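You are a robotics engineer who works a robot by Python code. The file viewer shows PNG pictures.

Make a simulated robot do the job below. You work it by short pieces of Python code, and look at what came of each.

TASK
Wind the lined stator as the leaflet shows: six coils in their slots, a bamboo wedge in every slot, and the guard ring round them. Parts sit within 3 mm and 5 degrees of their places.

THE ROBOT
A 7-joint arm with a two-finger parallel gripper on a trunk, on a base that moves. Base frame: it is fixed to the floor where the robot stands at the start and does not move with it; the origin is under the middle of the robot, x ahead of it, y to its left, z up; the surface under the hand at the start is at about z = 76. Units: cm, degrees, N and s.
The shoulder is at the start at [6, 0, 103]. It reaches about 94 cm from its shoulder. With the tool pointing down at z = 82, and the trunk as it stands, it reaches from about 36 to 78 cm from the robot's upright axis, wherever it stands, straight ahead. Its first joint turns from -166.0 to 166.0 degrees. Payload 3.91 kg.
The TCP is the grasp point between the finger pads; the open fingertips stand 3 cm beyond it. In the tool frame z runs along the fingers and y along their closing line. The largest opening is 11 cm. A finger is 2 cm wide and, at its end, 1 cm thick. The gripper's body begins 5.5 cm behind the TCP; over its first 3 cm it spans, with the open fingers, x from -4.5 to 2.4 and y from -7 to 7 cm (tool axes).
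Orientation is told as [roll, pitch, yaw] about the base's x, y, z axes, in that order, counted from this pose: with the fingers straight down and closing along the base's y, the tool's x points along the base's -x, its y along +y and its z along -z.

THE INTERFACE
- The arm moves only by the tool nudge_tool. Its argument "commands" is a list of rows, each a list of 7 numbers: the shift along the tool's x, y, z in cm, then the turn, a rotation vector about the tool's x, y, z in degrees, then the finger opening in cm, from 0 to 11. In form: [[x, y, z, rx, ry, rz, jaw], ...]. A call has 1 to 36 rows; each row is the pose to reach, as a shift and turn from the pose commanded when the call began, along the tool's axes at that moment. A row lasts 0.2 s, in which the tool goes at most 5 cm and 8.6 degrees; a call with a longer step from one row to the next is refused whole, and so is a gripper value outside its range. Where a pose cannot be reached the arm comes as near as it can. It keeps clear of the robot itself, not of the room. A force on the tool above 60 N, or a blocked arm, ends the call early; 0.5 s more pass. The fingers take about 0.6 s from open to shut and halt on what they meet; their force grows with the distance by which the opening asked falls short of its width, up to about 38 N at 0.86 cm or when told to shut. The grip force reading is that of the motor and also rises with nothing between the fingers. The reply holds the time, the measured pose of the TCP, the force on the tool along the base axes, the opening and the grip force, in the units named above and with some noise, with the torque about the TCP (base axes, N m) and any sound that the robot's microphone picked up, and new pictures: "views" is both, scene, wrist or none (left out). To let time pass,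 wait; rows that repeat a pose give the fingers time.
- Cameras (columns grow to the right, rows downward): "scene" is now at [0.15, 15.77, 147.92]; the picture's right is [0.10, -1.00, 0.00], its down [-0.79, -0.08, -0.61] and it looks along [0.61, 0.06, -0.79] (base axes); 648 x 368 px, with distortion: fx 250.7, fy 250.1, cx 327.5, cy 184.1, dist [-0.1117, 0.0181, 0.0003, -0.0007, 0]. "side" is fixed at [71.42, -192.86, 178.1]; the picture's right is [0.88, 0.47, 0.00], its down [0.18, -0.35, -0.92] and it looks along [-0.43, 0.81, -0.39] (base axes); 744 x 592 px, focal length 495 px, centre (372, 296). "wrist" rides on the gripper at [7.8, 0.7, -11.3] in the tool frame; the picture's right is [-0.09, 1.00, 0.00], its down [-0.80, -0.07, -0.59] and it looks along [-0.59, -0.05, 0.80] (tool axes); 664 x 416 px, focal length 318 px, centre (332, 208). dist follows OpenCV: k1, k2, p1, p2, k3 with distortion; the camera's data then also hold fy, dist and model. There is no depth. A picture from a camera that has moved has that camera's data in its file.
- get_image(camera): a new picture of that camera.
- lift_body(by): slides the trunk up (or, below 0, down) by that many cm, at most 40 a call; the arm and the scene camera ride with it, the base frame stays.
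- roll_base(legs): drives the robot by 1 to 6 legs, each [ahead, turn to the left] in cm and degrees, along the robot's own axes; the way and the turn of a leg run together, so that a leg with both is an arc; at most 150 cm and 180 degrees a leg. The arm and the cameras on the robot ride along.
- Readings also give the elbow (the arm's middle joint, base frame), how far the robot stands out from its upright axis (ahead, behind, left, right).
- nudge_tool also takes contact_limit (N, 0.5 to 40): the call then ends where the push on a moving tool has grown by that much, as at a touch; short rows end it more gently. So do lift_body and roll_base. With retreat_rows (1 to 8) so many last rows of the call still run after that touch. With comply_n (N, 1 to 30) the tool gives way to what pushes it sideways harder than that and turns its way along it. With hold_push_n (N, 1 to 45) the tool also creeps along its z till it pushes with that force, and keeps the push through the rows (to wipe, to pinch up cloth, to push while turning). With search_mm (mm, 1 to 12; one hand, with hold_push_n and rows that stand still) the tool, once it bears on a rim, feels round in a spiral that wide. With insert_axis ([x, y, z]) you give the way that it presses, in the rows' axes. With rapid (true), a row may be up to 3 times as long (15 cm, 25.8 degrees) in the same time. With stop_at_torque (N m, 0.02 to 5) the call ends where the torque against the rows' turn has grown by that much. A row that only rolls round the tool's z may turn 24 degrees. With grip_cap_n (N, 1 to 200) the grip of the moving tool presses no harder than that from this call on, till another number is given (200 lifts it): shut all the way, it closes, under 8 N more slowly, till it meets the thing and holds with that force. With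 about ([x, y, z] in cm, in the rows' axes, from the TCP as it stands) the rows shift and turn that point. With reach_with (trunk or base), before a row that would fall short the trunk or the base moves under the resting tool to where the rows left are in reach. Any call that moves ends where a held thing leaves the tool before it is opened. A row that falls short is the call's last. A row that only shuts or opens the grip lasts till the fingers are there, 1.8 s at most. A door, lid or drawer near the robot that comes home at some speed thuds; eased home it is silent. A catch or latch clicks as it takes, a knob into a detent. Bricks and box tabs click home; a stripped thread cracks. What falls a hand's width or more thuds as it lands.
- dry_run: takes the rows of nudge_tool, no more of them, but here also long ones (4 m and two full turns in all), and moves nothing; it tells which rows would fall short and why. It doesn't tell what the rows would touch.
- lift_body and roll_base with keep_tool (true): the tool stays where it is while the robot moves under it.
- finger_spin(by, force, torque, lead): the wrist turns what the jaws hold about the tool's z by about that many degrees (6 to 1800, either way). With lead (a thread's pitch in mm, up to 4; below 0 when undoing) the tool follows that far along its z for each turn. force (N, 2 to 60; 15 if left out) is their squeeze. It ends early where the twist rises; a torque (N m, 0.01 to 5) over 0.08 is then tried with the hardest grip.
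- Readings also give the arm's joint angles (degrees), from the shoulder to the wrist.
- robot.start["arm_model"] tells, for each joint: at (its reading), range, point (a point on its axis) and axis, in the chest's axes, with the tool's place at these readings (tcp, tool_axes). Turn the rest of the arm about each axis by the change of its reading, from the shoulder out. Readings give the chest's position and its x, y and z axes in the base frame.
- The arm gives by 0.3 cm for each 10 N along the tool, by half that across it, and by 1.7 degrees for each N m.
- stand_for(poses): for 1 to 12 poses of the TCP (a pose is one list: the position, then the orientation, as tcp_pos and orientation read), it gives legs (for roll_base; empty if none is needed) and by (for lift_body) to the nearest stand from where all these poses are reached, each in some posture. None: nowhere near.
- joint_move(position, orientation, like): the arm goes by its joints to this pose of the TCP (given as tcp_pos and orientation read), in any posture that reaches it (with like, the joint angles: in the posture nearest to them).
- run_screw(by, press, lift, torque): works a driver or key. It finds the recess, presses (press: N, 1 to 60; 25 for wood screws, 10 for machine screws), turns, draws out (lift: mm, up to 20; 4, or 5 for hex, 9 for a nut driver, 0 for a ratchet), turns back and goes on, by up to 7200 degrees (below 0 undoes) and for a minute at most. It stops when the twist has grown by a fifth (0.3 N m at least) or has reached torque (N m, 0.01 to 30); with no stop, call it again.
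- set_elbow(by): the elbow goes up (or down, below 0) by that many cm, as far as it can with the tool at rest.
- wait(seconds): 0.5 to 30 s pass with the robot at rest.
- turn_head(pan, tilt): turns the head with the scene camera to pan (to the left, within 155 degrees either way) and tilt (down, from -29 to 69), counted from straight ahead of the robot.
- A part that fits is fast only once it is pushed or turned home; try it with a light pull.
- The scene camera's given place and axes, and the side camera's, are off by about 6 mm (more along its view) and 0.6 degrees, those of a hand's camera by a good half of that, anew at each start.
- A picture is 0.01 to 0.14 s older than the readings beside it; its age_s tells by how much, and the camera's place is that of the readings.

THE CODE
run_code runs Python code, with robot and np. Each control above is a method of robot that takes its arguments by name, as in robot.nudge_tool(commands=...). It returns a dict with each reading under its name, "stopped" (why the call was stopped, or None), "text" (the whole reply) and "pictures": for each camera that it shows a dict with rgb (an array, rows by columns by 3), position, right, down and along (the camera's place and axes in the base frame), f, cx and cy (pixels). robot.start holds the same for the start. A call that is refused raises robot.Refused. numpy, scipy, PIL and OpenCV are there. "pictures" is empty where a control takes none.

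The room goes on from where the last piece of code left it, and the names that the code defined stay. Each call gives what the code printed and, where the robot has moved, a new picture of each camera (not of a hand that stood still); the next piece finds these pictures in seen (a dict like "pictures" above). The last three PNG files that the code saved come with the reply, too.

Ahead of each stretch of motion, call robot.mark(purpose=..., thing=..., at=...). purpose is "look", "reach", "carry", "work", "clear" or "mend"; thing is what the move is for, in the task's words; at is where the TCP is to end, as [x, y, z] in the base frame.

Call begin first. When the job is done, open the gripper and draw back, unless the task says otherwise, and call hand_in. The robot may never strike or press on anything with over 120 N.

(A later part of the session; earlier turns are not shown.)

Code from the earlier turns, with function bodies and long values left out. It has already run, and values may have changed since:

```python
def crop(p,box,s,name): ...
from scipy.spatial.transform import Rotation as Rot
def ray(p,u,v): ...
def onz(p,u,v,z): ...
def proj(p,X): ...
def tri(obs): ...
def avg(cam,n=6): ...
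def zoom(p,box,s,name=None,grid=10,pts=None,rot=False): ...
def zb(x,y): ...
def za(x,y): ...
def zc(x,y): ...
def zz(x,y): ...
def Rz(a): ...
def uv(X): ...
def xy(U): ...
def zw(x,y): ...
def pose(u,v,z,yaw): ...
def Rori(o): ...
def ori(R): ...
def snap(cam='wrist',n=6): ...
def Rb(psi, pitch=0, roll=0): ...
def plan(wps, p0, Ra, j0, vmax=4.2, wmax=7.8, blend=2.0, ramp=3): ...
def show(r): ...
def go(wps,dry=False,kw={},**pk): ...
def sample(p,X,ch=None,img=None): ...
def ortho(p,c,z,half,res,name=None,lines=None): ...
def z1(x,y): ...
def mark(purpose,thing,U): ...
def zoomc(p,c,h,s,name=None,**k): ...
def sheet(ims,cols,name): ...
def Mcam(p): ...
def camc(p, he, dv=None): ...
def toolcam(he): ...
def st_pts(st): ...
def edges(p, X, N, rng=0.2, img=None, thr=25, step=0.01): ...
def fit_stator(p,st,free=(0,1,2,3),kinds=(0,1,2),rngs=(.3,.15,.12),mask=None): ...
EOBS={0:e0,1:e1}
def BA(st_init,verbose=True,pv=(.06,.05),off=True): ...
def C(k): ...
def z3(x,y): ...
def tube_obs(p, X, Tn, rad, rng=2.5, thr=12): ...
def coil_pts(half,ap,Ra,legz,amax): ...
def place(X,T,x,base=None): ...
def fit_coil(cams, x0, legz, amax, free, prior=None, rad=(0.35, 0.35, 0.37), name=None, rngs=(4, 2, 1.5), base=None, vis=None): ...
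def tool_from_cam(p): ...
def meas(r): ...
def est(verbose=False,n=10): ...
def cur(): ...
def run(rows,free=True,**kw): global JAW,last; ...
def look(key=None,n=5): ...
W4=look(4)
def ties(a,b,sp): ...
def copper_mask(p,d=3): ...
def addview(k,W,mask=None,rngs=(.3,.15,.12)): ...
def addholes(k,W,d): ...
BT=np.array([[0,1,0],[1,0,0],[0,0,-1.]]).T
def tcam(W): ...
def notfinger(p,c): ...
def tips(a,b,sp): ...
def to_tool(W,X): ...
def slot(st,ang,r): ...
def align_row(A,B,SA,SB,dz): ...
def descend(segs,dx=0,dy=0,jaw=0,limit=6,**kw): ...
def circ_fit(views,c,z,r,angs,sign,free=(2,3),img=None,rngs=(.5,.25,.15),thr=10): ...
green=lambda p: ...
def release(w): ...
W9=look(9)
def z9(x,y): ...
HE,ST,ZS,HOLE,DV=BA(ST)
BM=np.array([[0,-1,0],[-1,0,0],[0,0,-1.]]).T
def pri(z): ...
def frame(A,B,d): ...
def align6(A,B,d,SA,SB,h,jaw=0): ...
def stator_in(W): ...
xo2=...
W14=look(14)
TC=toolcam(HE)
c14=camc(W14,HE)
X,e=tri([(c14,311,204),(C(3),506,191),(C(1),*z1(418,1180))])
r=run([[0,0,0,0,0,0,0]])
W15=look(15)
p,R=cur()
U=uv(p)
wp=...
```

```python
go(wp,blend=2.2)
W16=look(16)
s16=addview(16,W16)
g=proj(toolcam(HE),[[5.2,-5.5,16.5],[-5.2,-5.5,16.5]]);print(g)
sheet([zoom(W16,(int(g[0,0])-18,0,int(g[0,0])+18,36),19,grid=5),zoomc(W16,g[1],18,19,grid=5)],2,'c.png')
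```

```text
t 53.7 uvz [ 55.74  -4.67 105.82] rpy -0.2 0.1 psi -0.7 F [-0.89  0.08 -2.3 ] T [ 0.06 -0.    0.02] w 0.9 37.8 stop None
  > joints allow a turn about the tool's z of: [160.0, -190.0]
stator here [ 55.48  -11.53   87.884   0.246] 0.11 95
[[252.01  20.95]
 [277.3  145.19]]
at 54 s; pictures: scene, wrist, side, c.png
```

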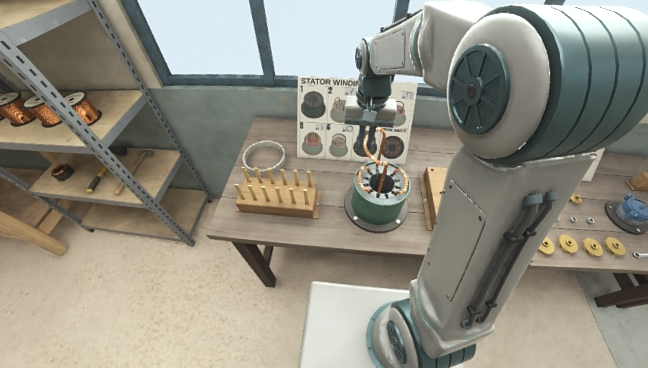

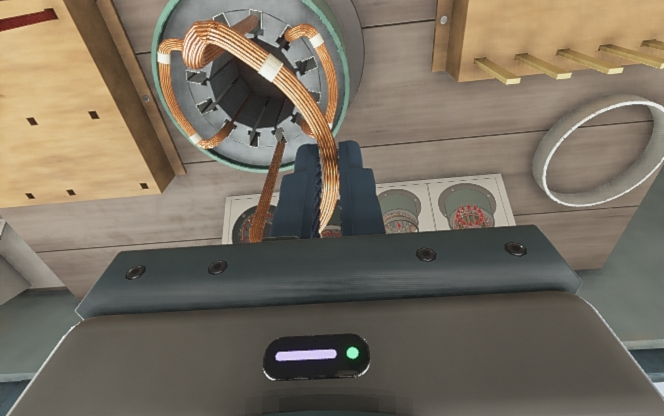

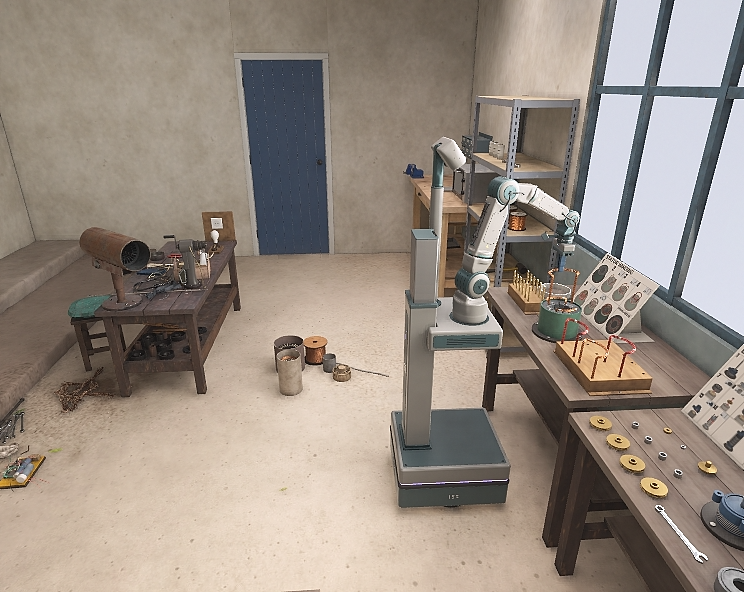

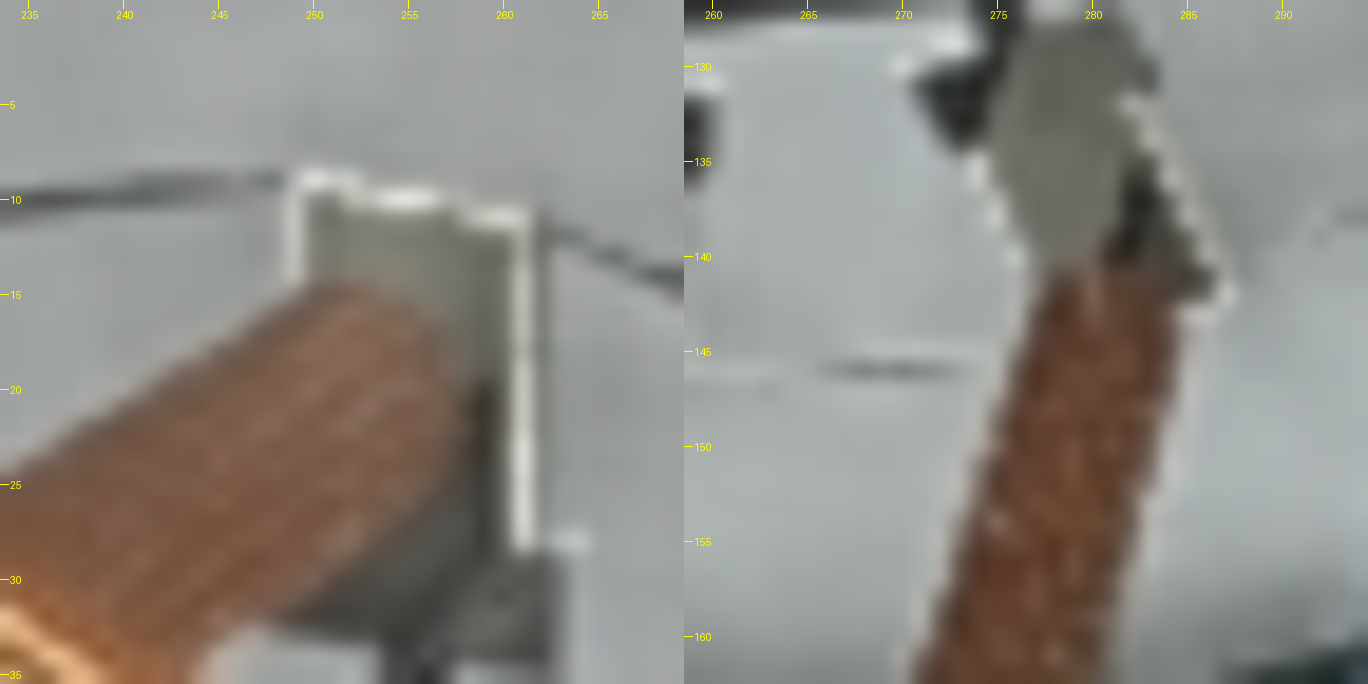

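```python
A,B=tips((252.3,20.5),(280.4,143.8),10.43);print(A,B)
SA,SB=to_tool(W16,[slot(s16,165,5.4),slot(s16,15,5.4)]);print(SA,SB)
def inhand(W,base,ap,Ra,half,L,tipsq,x0=None,name='a.png'):
    T=toolcam(HE)
    def pri(z):
        R=Rot.from_rotvec(z[3:6],degrees=True).as_matrix();a=z[:3]+R@[z[7],0,0]
        tp=(np.array([[0,half,-L],[0,-half,-L]])@R.T+z[:3])@base.T;tp=tp[np.argsort(-tp[:,0])]
        return np.r_[(a[0]-.03)/.04,(a[2]+2.43)/.08,a[1]/.15,z[3]/.5,z[5]/2.,((proj(T,tp)-tipsq)/.35).ravel()]
    x=fit_coil([tcam(W)],[-ap+.03,0,-2.43,0,0,1.2,half,ap,Ra],np.linspace(-L+.5,-4,16),45 if half>4 else 24,range(6),prior=pri,rad=(.39,)*3,name=name,base=base,rngs=(4,2,1.5))
    print('tip px res',pri(x)[5:]*.35)
    X,T_,K=coil_pts(*x[6:9],[-L,-2],24);Q=place(X,T_,x,base)[0][:4];i=(0,2) if Q[0,0]>Q[2,0] else (2,0)
    return Q[i[0]],Q[i[1]],Q[0]-Q[1]
A2,B2,d=inhand(W16,BT,5.5,6.9,5.215,14.05,np.array([(252.3,20.5),(280.4,143.8)]));print(A2,B2,d)
print(np.round(align6(A,B,d,SA,SB,.6),3),np.round(align6(A2,B2,d,SA,SB,.6),3))
```

```text
[ 5.2  -5.54 16.82] [-5.23 -5.24 16.82]
[ 5.25 -5.48 17.88] [-5.18 -5.3  17.85]
fit [-5.432 -0.105 -2.516  0.527 -0.432  1.518  5.215  5.5    6.9  ] sd [0.006 0.016 0.036 0.079 0.072 0.106] rms 0.68 [[9, 15, 13]] [[np.float64(0.409), np.float64(0.394), np.float64(0.381)]]
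tip px res [ 0.07 -0.21  0.22  0.5 ]
[ 5.24 -5.47 16.52] [-5.19 -5.19 16.61] [ 0.11  0.09 12.05]
[ 0.15  0.11  0.48  0.36 -0.56  0.67  0.  ] [ 0.12  0.04  0.73  0.36 -0.56  0.55  0.  ]
at 54 s; pictures: a.png
```

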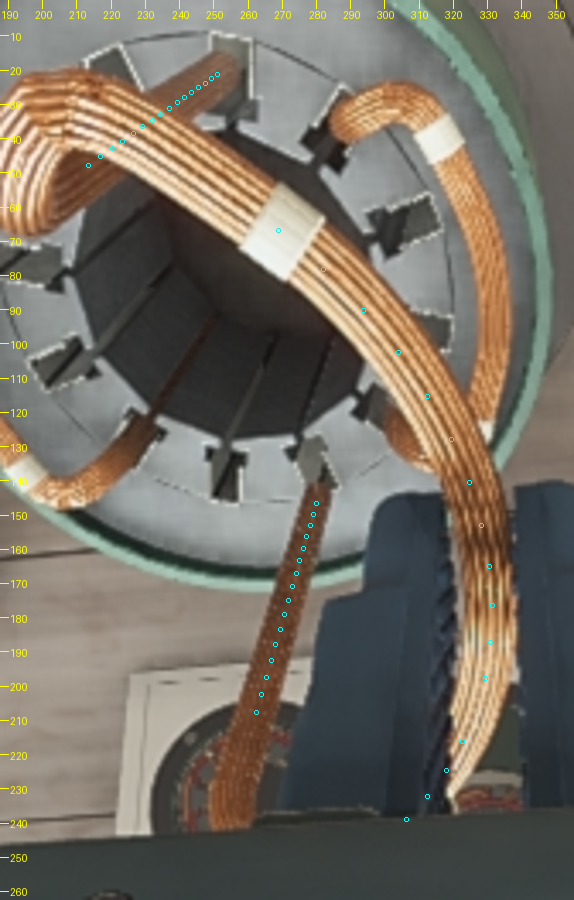

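```python
def insert(row,segs,limit=6,first=(.6,1),**kw):
    p,R=cur();dn=R.T@np.array([0,0,-1.]);rows=[[v*f for v in row[:6]]+[row[6]] for f in first];z=0
    for d,st in segs:
        n=max(1,int(round(abs(d)/st)))
        for zz in z+d*np.arange(1,n+1)/n: rows.append([float(v) for v in np.array(row[:3])+dn*zz]+row[3:])
        z+=d
    assert len(rows)<=36,len(rows)
    return run(rows,contact_limit=limit,**kw)
Am=(A+A2)/2;Bm=(B+B2)/2;Am[2]=16.62;Bm[2]=16.67
row=align6(Am,Bm,[.05,.08,12],SA,SB,.8);print(np.round(row,3))
r=insert(row,[(1.25,.25),(10,.5),(1.1,.17)])
W17=look(17)
```

```text
[ 0.05  0.06  0.45  0.32 -0.26  0.61  0.  ]
t 60.8 uvz [55.82 -4.43 93.45] rpy -0.8 -0.1 psi -1.2 F [-0.46 -0.19  0.2 ] T [ 0.   -0.01  0.04] w 0.9 37.8 stop stopped in row 33: the force on the tool changed by as much as was asked; the commanded pose now lies on the row's line, as far along as the tool got
  > joints allow a turn about the tool's z of: [210.0, -240.0]
  > stopped in row 33: the force on the tool changed by as much as was asked; the commanded pose now lies on the row's line, as far along as the tool got
at 61 s; pictures: scene, wrist, side
```

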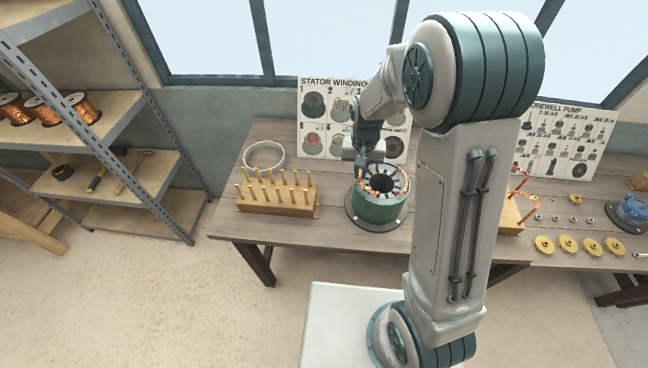

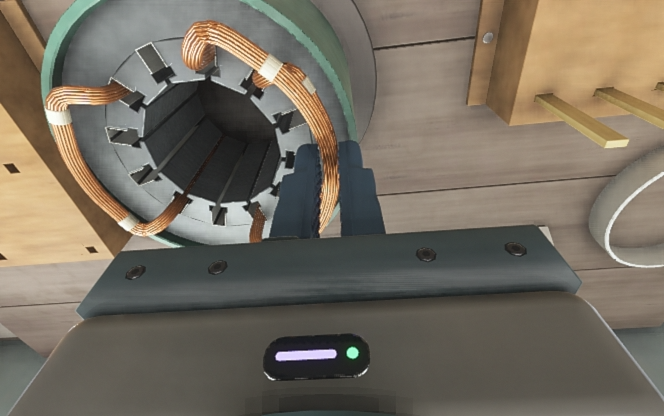

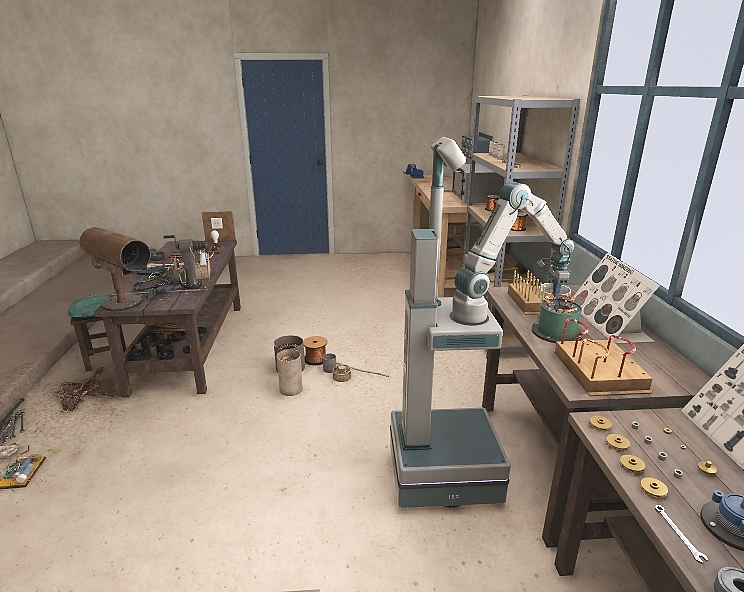

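```python
mark('clear','first large orange coil',[55.8,-4.5,98])
release(2.2)
mark('reach','second large orange coil',[54.3,-51.5,92.8])
p,R=cur();U=uv(p)
go([(xy([U[0],U[1],98.5]),None,2.2),(xy([54.3,-51.5,99]),Rb(90.2),2.2),(xy([54.3,-51.5,96.5]),None,2.2,2.5)])
W18=look(18)
zoom(W18,(260,0,520,240),5,'a.png')
```

```text
t 61.4 uvz [55.79 -4.57 93.46] rpy -0.8 -0.1 psi -1.2 F [-0.22  0.02 -0.1 ] T [ 0.   -0.01  0.02] w 2.23 0.0 stop None
  > mean force: [0.26, -0.25, 0.23]
  > joints allow a turn about the tool's z of: [210.0, -240.0]
t 65.1 uvz [ 54.17 -51.64  96.31] rpy 0.0 -0.4 psi 89.9 F [-0.48 -0.41 -0.1 ] T [ 0.03 -0.02 -0.01] w 2.23 0.0 stop None
  > joints allow a turn about the tool's z of: [350.0, -80.0]
at 65 s; pictures: scene, wrist, side, a.png
```

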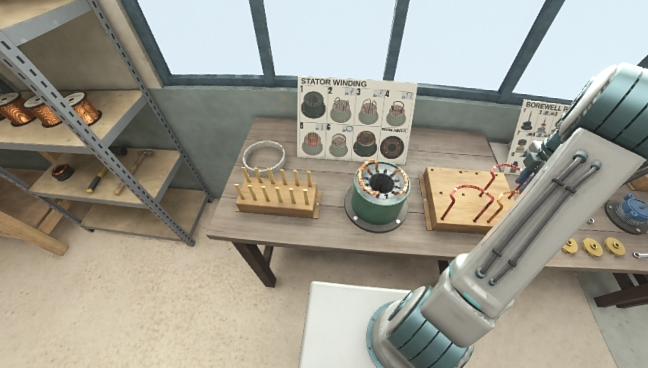

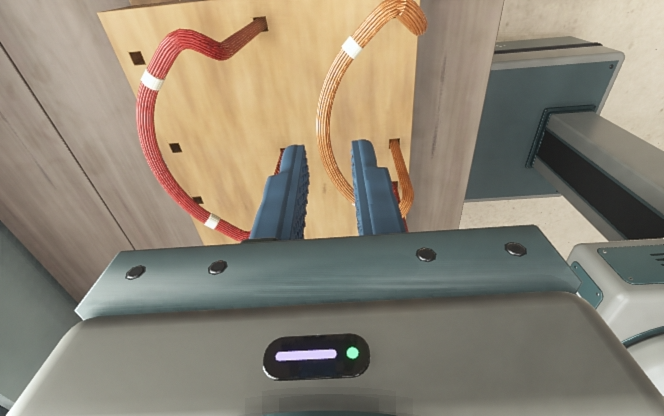

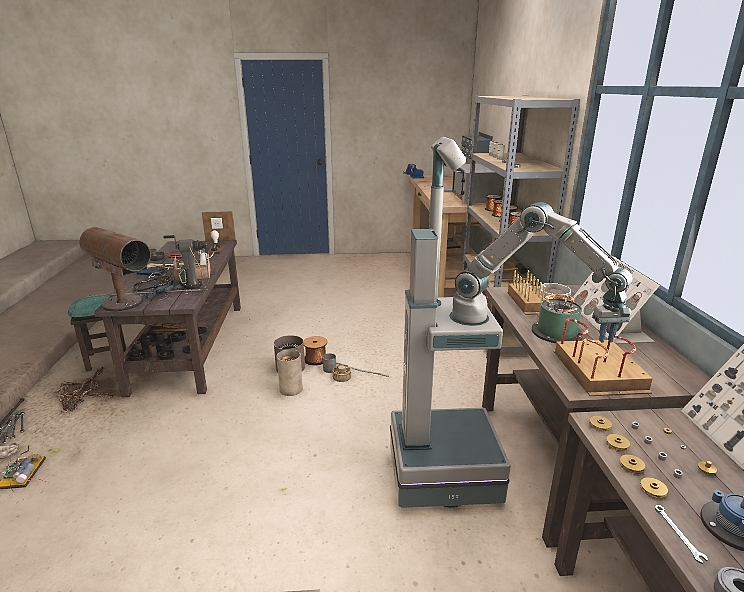

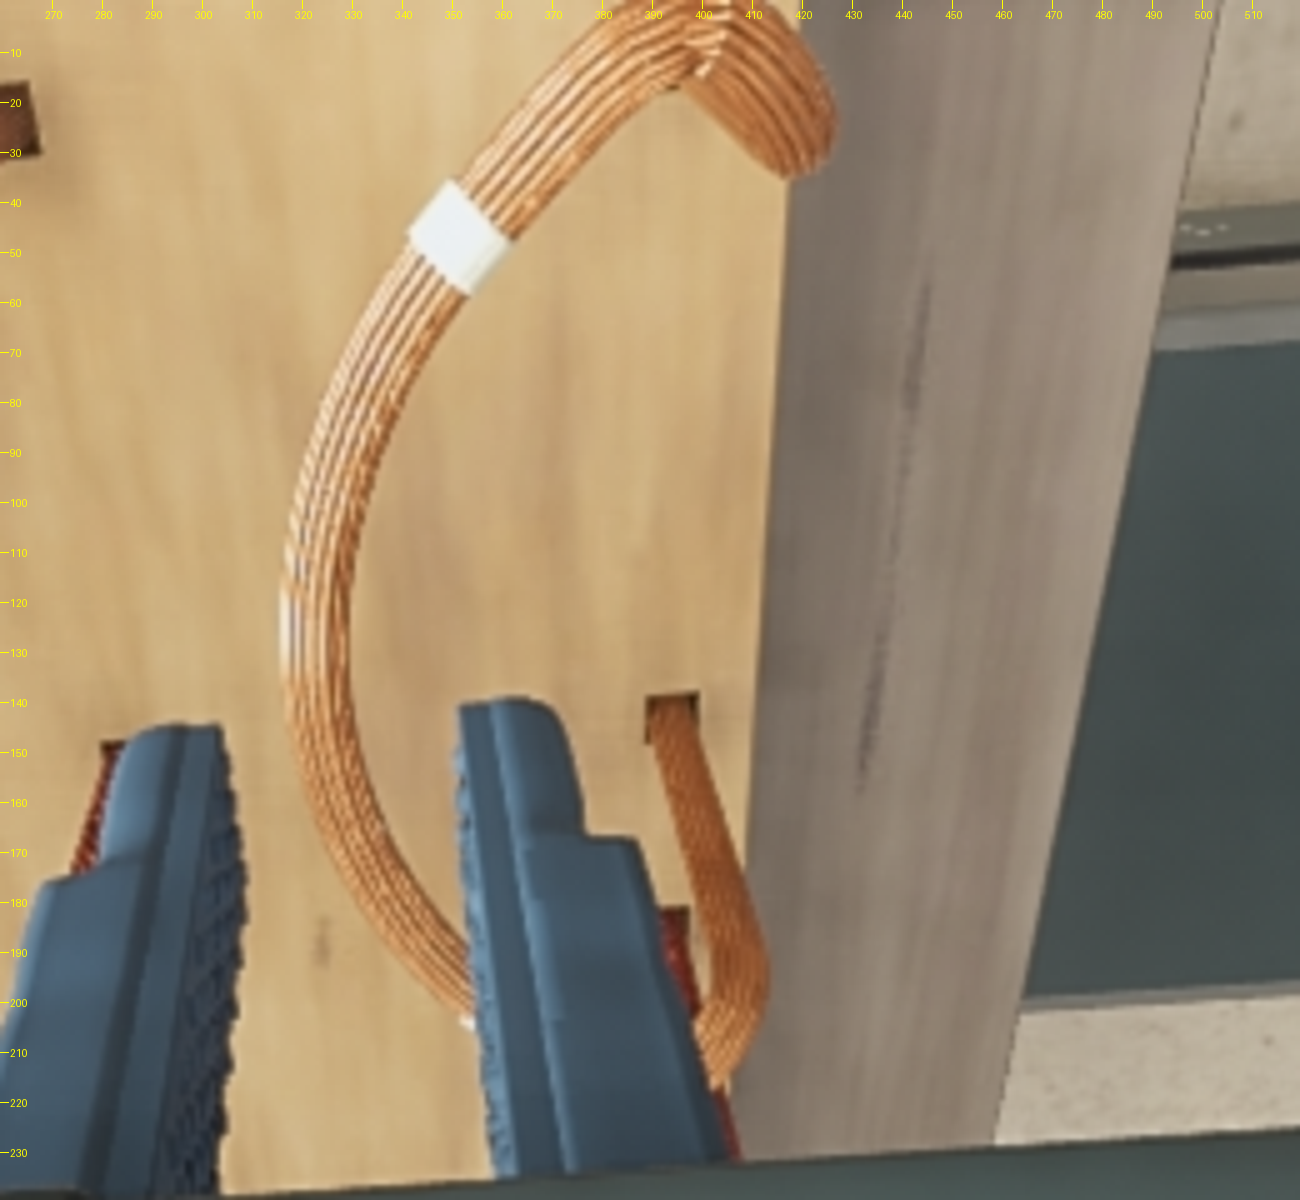

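```python
TC=toolcam(HE);p,R=cur();print(uv(tool_from_cam(W18)[0]),uv(p),ori(R))
z=uv(p)[2]-90.35
print(z,onz(TC,351.5,47,z),onz(TC,322.3,133,z+.06),onz(TC,394,143,uv(p)[2]-ZS))
c18=camc(W18,HE)
xr2=fit_coil([c18,camc(W9,HE),C(11)],[59.0,-51.47,91.65,0,1.5,0.2,5.215,5.15,6.6],np.linspace(-9.5,-3,11),50,[0,1,2,3,4,5,7,8],rad=(.39,)*3,name='b.png',rngs=(6,3,1.5))
```

```text
[ 54.14 -51.8   96.47] [ 54.15 -51.63  96.37] [ -0.04  -0.2  121.43]
6.017141075804858 [4.67 1.53 6.02] [ 0.2  -0.4   6.08] [-5.26  5.44 15.14]
fit [ 59.199 -51.468  91.754  -0.084   1.58    1.681   5.215   5.072   6.489] sd [0.022 0.014 0.014 0.099 0.152 0.298 0.022 0.032] rms 0.55 [[0, 11, 13], [11, 0, 17], [11, 0, 5]] [[0, np.float64(0.415), np.float64(0.385)], [np.float64(0.39), 0, np.float64(0.412)], [np.float64(0.386), 0, np.float64(0.361)]]
at 65 s; pictures: none, as the robot has not moved
```

```python
p,R=cur();tg=p+R@np.array([-.2,-.12,3.6]);print(uv(tg))
go([(tg+[0,0,1.2],Rb(90.2),2.2),(tg,None,2.2)],vmax=2.5)
r=run([[0,0,0,0,0,0,0]])
assert .75<r['width']<1.05
mark('carry','second large orange coil',[55.35,-18.4,93.45])
p,R=cur();U=uv(p)
wp=[(xy([U[0],U[1],98.7]),None,0,1.7),(xy([U[0],U[1],110.2]),None,0),(xy([55.35,-18.4,110.2]),Rb(-1.2),0),(xy([55.35,-18.4,105.8]),None,0,2)]
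go(wp,blend=2.2)
W19=look(19)
s19=addview(19,W19)
g=proj(toolcam(HE),[[5.2,5.5,16.5],[-5.2,5.5,16.5]]);print(g)
sheet([zoom(W19,(int(g[0,0])-18,0,int(g[0,0])+18,36),19,grid=5),zoomc(W19,g[1],18,19,grid=5)],2,'c.png')
```

```text
[ 54.28 -51.42  92.77]
t 66.1 uvz [ 54.25 -51.27  92.72] rpy -0.2 0.1 psi 90.1 F [-0.43  0.26 -0.3 ] T [ 0.01 -0.02  0.04] w 2.23 0.1 stop None
  > joints allow a turn about the tool's z of: [350.0, -80.0]
t 66.7 uvz [ 54.26 -51.29  92.71] rpy -0.2 0.1 psi 90.1 F [0.57 0.36 0.7 ] T [ 0.02 -0.03 -0.01] w 0.92 37.8 stop None
  > mean force: [0.2, 0.14, 0.01]
  > joints allow a turn about the tool's z of: [350.0, -80.0]
t 71.5 uvz [ 55.44 -18.34 105.8 ] rpy 0.2 0.1 psi -0.9 F [-0.43  0.26 -1.1 ] T [-0.06 -0.01 -0.01] w 0.92 37.9 stop None
  > joints allow a turn about the tool's z of: [180.0, -170.0]
stator here [ 55.556 -11.663  88.039   0.253] 0.11 70
[[396.55   6.8 ]
 [392.3  136.05]]
at 72 s; pictures: scene, wrist, side, c.png
```

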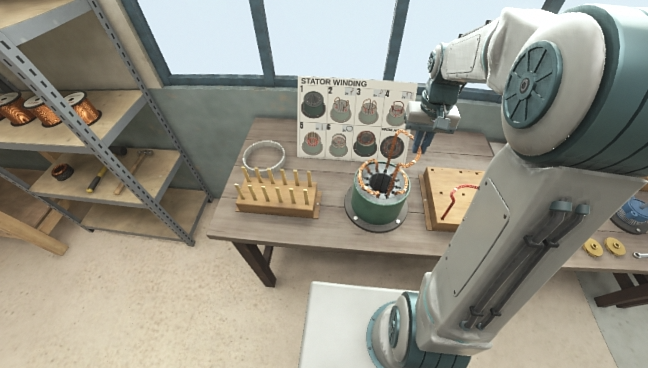

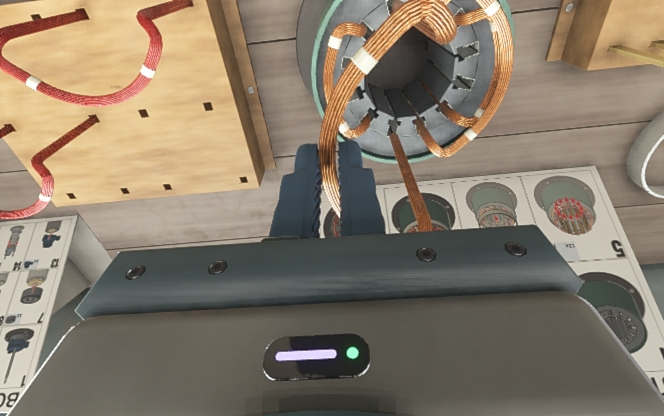

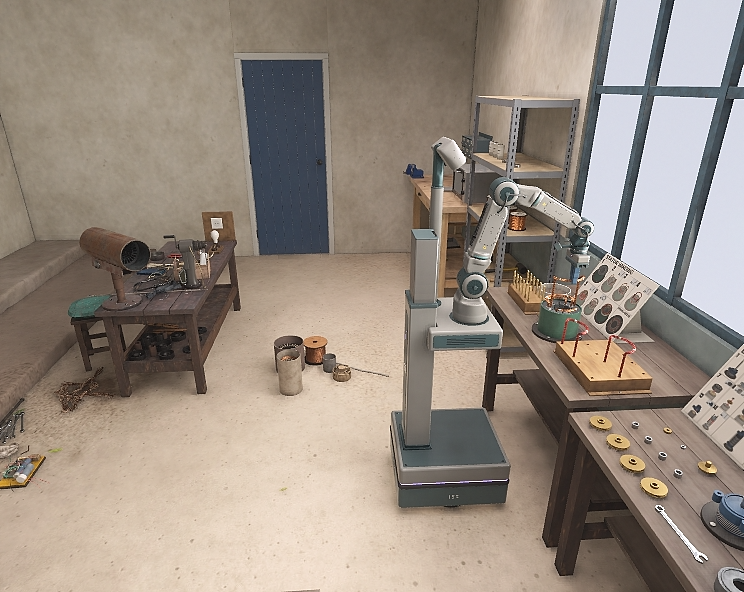

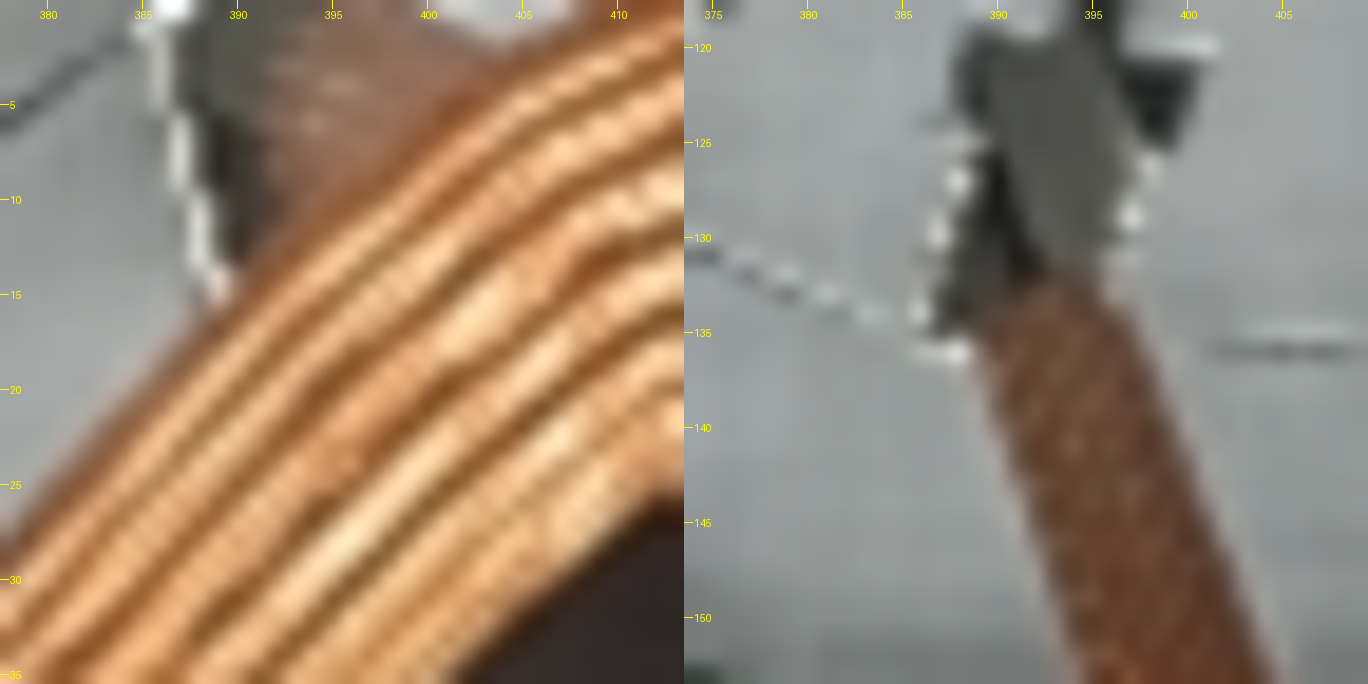

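```python
tq=np.array([(396.7,5.9),(393.0,135.9)])
A,B=tips(*tq,10.43);print(A,B)
SA,SB=to_tool(W19,[slot(s19,195,5.4),slot(s19,345,5.4)]);print(SA,SB)
A2,B2,d=inhand(W19,BM,5.5,6.9,5.215,14.05,tq);print(A2,B2,d)
print(np.round(align6(A,B,d,SA,SB,.8),3),np.round(align6(A2,B2,d,SA,SB,.8),3))
X,N,K=st_pts(s19);zoom(W19,(320,0,520,170),6,'b.png',pts=proj(camc(W19,HE),X[EOBS[19][2]]))
```

```text
[ 5.26  5.5  16.46] [-5.17  5.56 16.46]
[ 5.19  5.4  17.72] [-5.24  5.61 17.72]
fit [-5.427 -0.03  -2.381 -0.1    0.429  0.438  5.215  5.5    6.9  ] sd [0.01  0.014 0.055 0.097 0.076 0.097] rms 0.76 [[16, 9, 6]] [[np.float64(0.386), np.float64(0.398), np.float64(0.396)]]
tip px res [-0.05 -0.08  0.18 -0.03]
[ 5.27  5.49 16.42] [-5.16  5.57 16.44] [ 0.02  0.09 12.05]
[-0.11  0.11  0.42  0.46 -0.14 -0.83  0.  ] [-0.11  0.11  0.45  0.46 -0.14 -0.7   0.  ]
at 72 s; pictures: a.png, b.png
```

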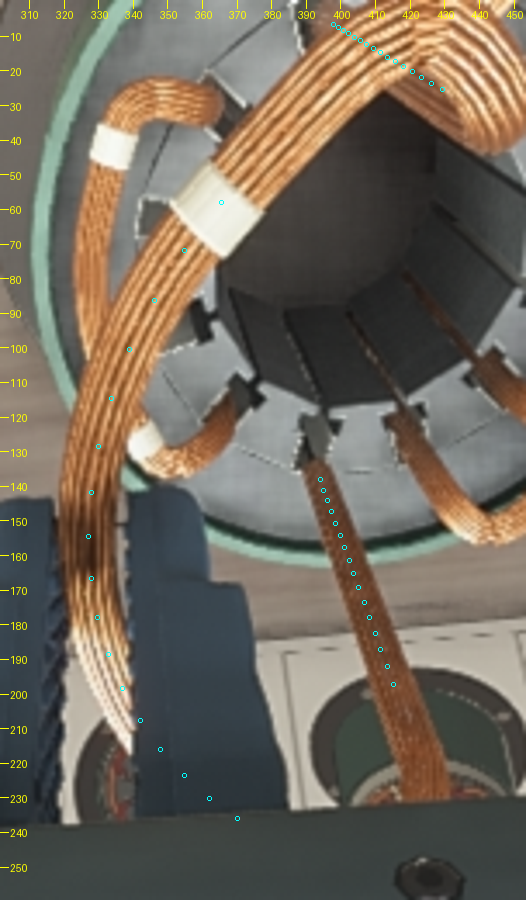

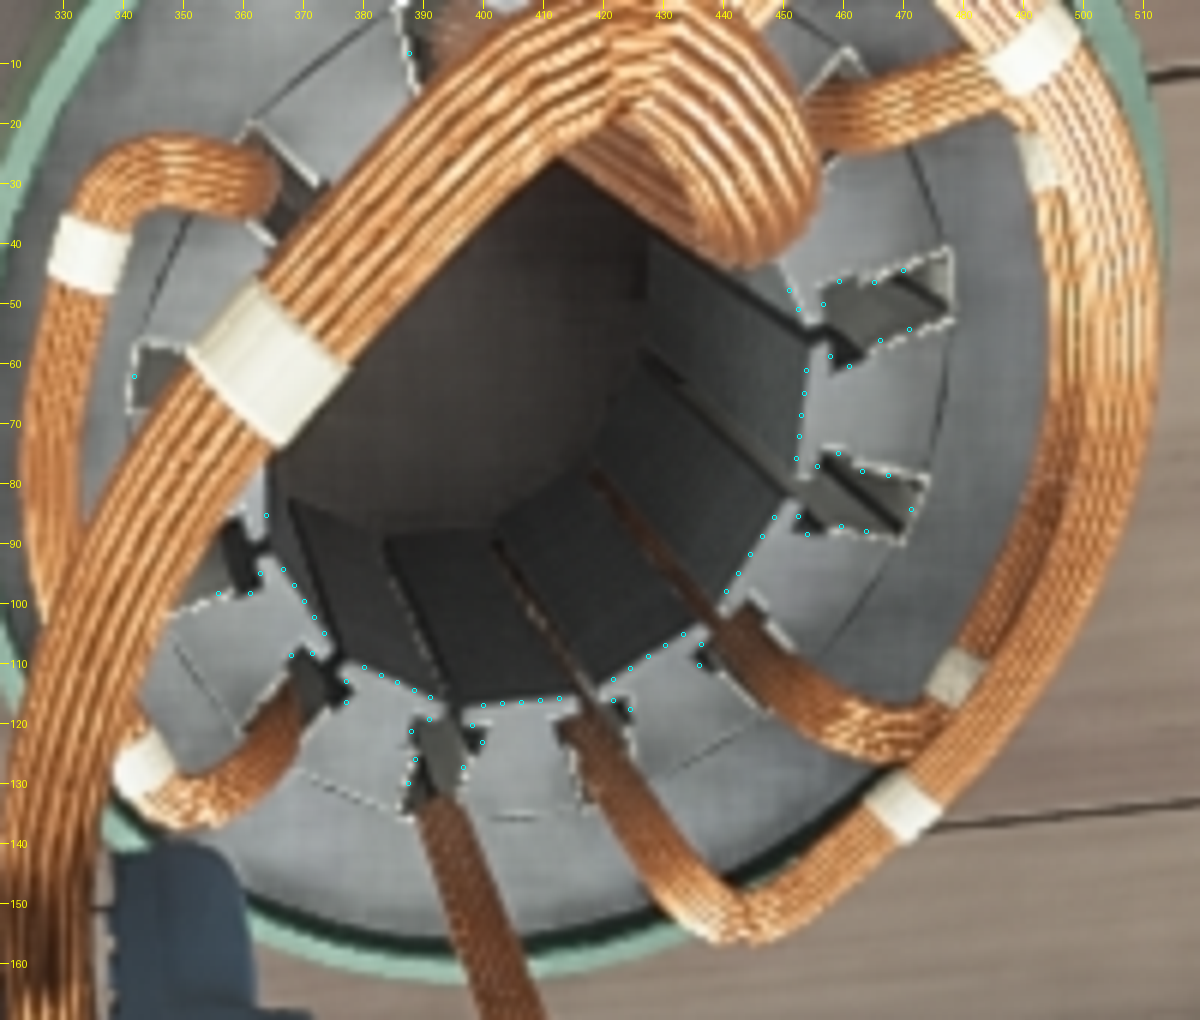

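```python
row=align6((A+A2)/2,(B+B2)/2,d,SA,SB,.8);print(np.round(row,3))
r=insert(row,[(1.25,.25),(10,.5),(1.1,.17)])
W20=look(20)
```

```text
[-0.11  0.11  0.43  0.46 -0.14 -0.77  0.  ]
t 78.8 uvz [ 55.67 -18.46  93.33] rpy -0.3 -0.2 psi -0.4 F [-0.43 -0.32  0.2 ] T [ 0.01 -0.03  0.01] w 0.92 38.2 stop stopped in row 33: the force on the tool changed by as much as was asked; the commanded pose now lies on the row's line, as far along as the tool got
  > joints allow a turn about the tool's z of: [230.0, -230.0]
  > stopped in row 33: the force on the tool changed by as much as was asked; the commanded pose now lies on the row's line, as far along as the tool got
at 79 s; pictures: scene, wrist, side
```

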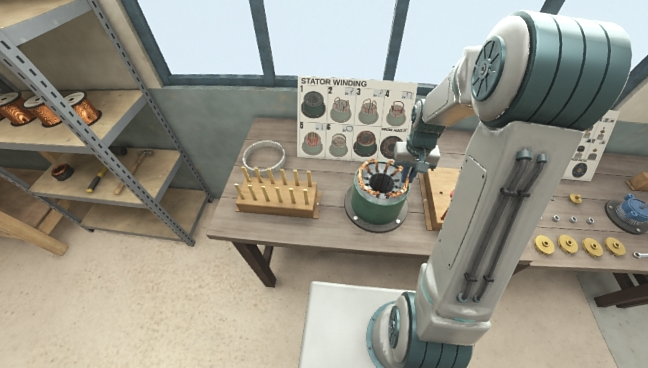

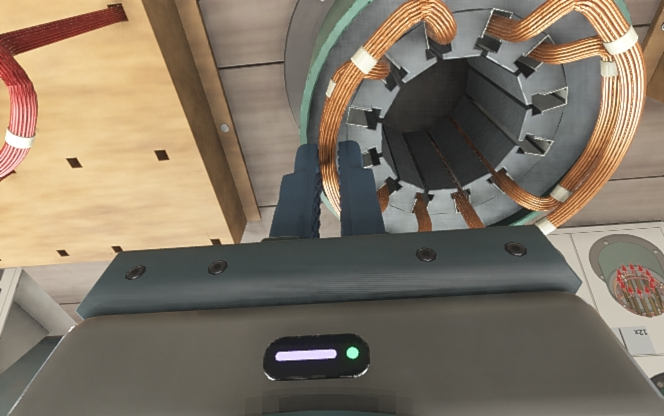

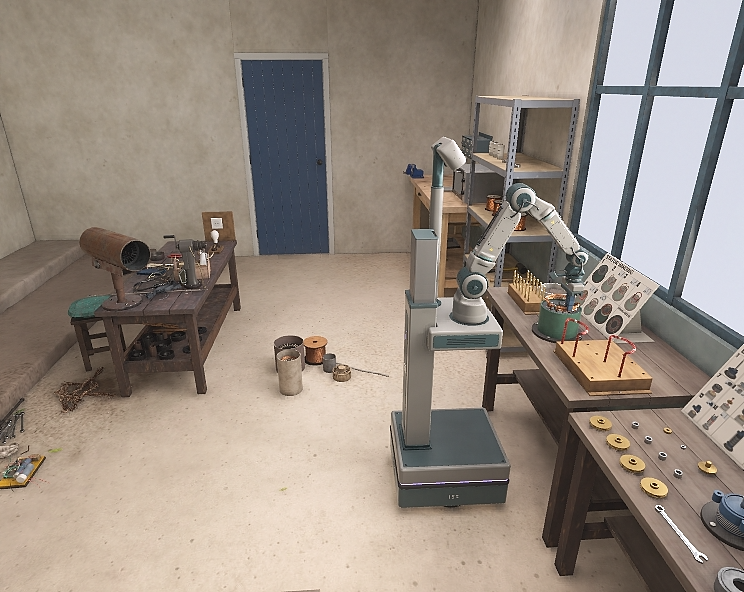

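```python
mark('clear','second large orange coil',[55.7,-18.5,98])
release(2.2)
mark('reach','first red coil',[53.9,-36.5,94.0])
p,R=cur();U=uv(p)
go([(xy([U[0],U[1],98.5]),None,2.2),(xy([53.9,-36.5,100]),Rb(-89.8),2.2),(xy([53.9,-36.5,97.6]),None,2.2,2.5)])
W21=look(21)
zoom(W21,(180,0,440,240),5,'a.png')
print(uv(tool_from_cam(W21)[0]),uv(cur()[0]),ori(cur()[1]))
```

```text
t 79.4 uvz [ 55.66 -18.44  93.32] rpy -0.3 -0.2 psi -0.4 F [0.47 0.77 0.2 ] T [ 0.03 -0.02 -0.01] w 2.19 0.1 stop None
  > mean force: [0.18, 0.3, 0.01]
  > joints allow a turn about the tool's z of: [230.0, -230.0]
t 83.0 uvz [ 53.95 -36.37  97.74] rpy -0.1 0.1 psi -89.5 F [-0.11  0.77 -0.4 ] T [ 0.01 -0.01  0.  ] w 2.19 0.1 stop None
  > joints allow a turn about the tool's z of: [170.0, -290.0]
[ 53.65 -36.38  97.65] [ 53.86 -36.43  97.65] [ -0.04   0.04 -58.28]
at 83 s; pictures: scene, wrist, side, a.png
```

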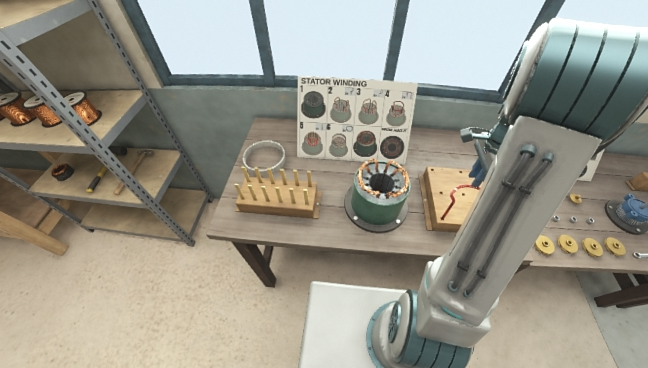

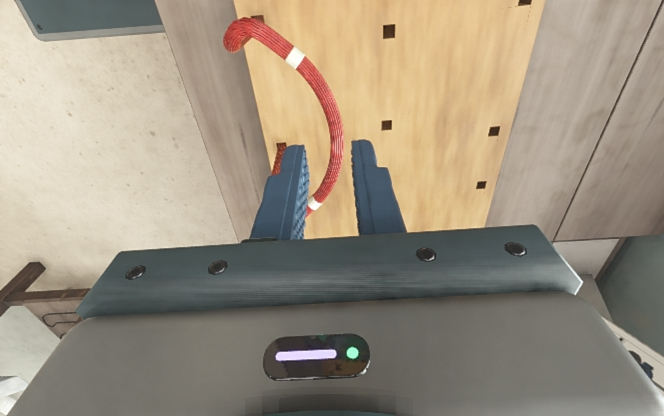

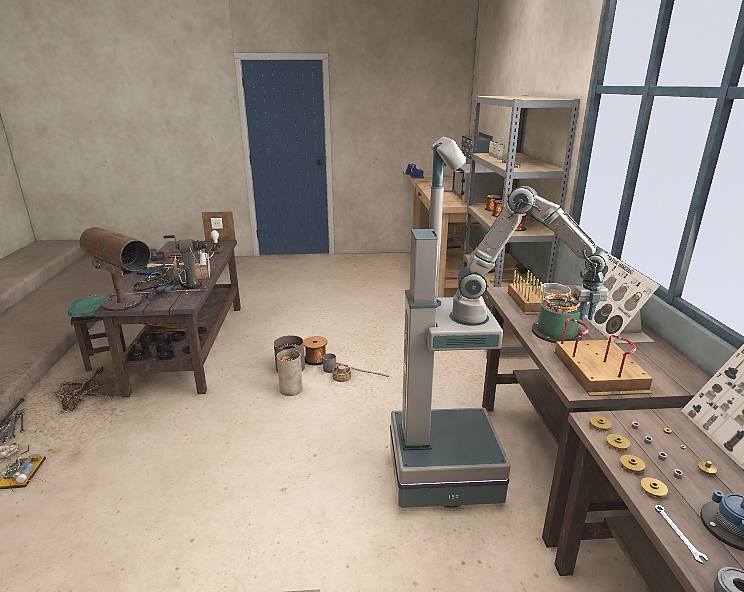

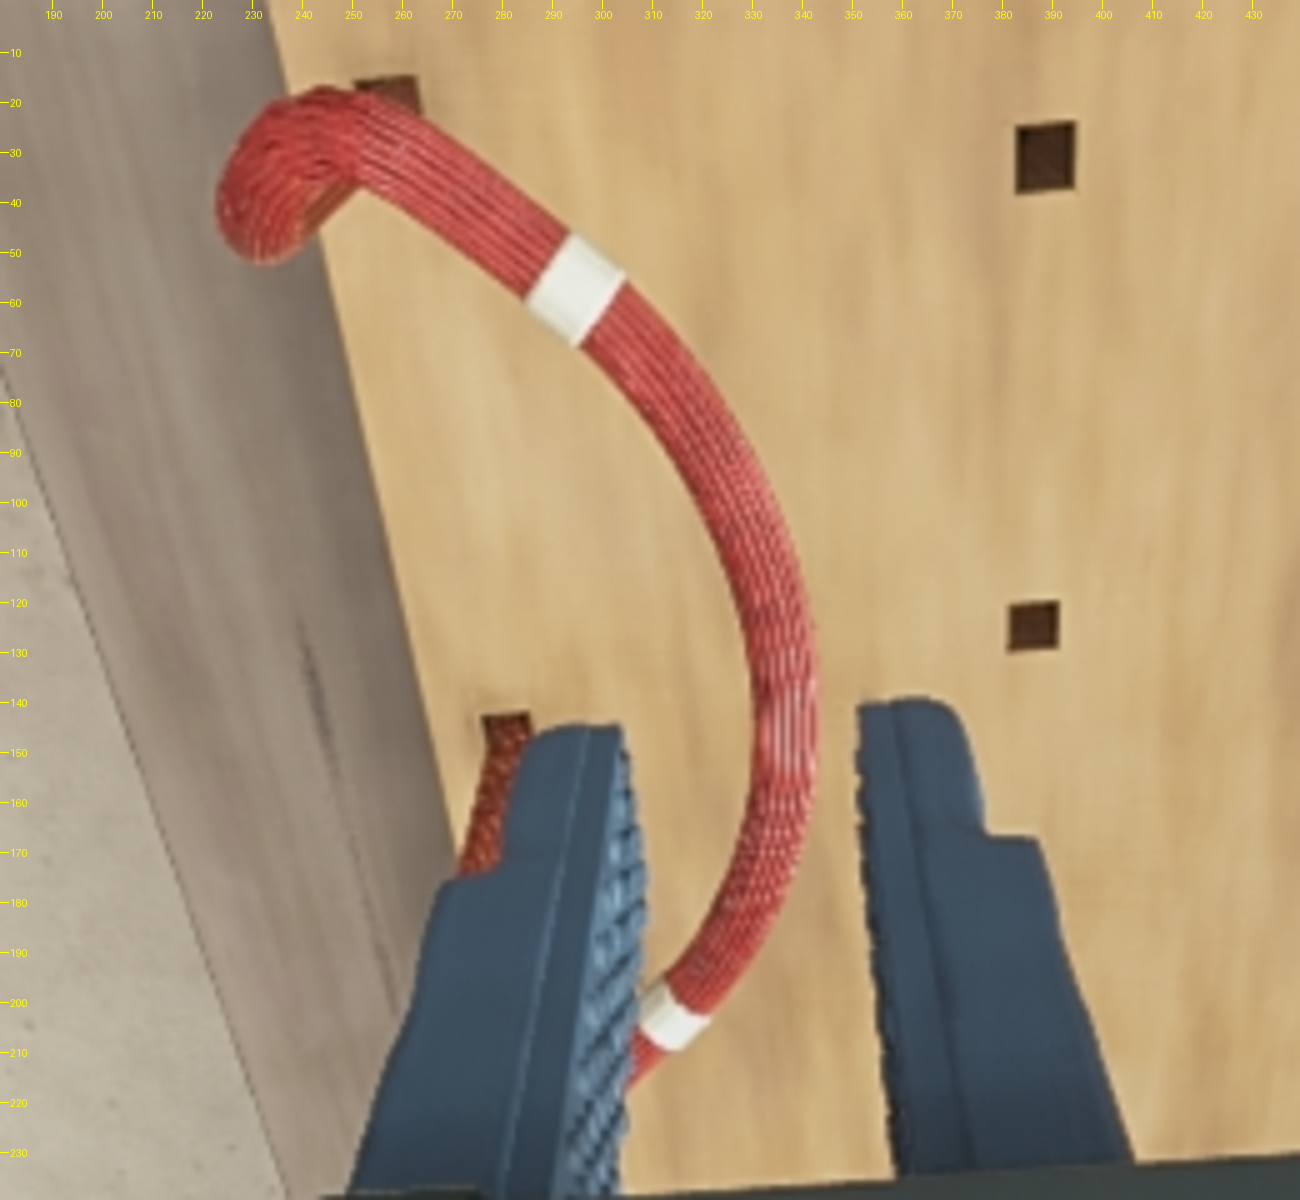

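```python
TC=toolcam(HE);z=6.07
a_,b_,ap_=onz(TC,294.7,57.3,z),onz(TC,313.5,203,z),onz(TC,336.3,140,z+.06);print(a_,b_,ap_)
p,R=cur();tg=p+R@np.array([(a_[0]+b_[0])/2,ap_[1]-.27,z-2.42]);print(uv(tg))
go([(tg+[0,0,1.2],Rb(-89.8),2.2),(tg,None,2.2)],vmax=2.5)
r=run([[0,0,0,0,0,0,0]])
assert .75<r['width']<1.05
mark('carry','first red coil',[62.1,-11.5,94.65])
p,R=cur();U=uv(p)
wp=[(xy([U[0],U[1],100]),None,0,1.7),(xy([U[0],U[1],111]),None,0),(xy([62.05,-11.55,111]),Rb(-90.7),0),(xy([62.05,-11.55,107.1]),None,0,2)]
go(wp,blend=2.2)
W22=look(22)
s22=addview(22,W22)
g=proj(toolcam(HE),[[5.2,-5.15,17.7],[-5.2,-5.15,17.7]]);print(g)
sheet([zoom(W22,(int(g[0,0])-18,0,int(g[0,0])+18,36),19,grid=5),zoomc(W22,g[1],18,19,grid=5)],2,'c.png')
```

```text
[ 4.43 -1.39  6.07] [-4.82 -1.52  6.07] [-0.34  0.39  6.13]
[ 53.98 -36.63  94.  ]
t 84.1 uvz [ 54.07 -36.53  94.11] rpy -0.1 0.1 psi -90.0 F [-0.45  0.04  0.2 ] T [ 0.    0.02 -0.01] w 2.19 0.1 stop None
  > joints allow a turn about the tool's z of: [160.0, -290.0]
t 84.7 uvz [ 54.08 -36.53  94.13] rpy 0.0 0.1 psi -90.1 F [1.07 0.99 1.5 ] T [ 0.01 -0.01 -0.11] w 0.89 38.2 stop None
  > mean force: [-0.11, 0.28, 0.19]
  > joints allow a turn about the tool's z of: [160.0, -290.0]
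t 88.6 uvz [ 62.03 -11.43 106.89] rpy 0.2 -0.1 psi -90.5 F [-0.56  0.23 -2.  ] T [-0.01 -0.06 -0.01] w 0.89 37.7 stop None
  > joints allow a turn about the tool's z of: [130.0, -280.0]
stator here [ 55.66  -11.599  87.98    0.175] 0.14 75
[[259.29  18.54]
 [282.39 139.54]]
at 89 s; pictures: scene, wrist, side, c.png
```

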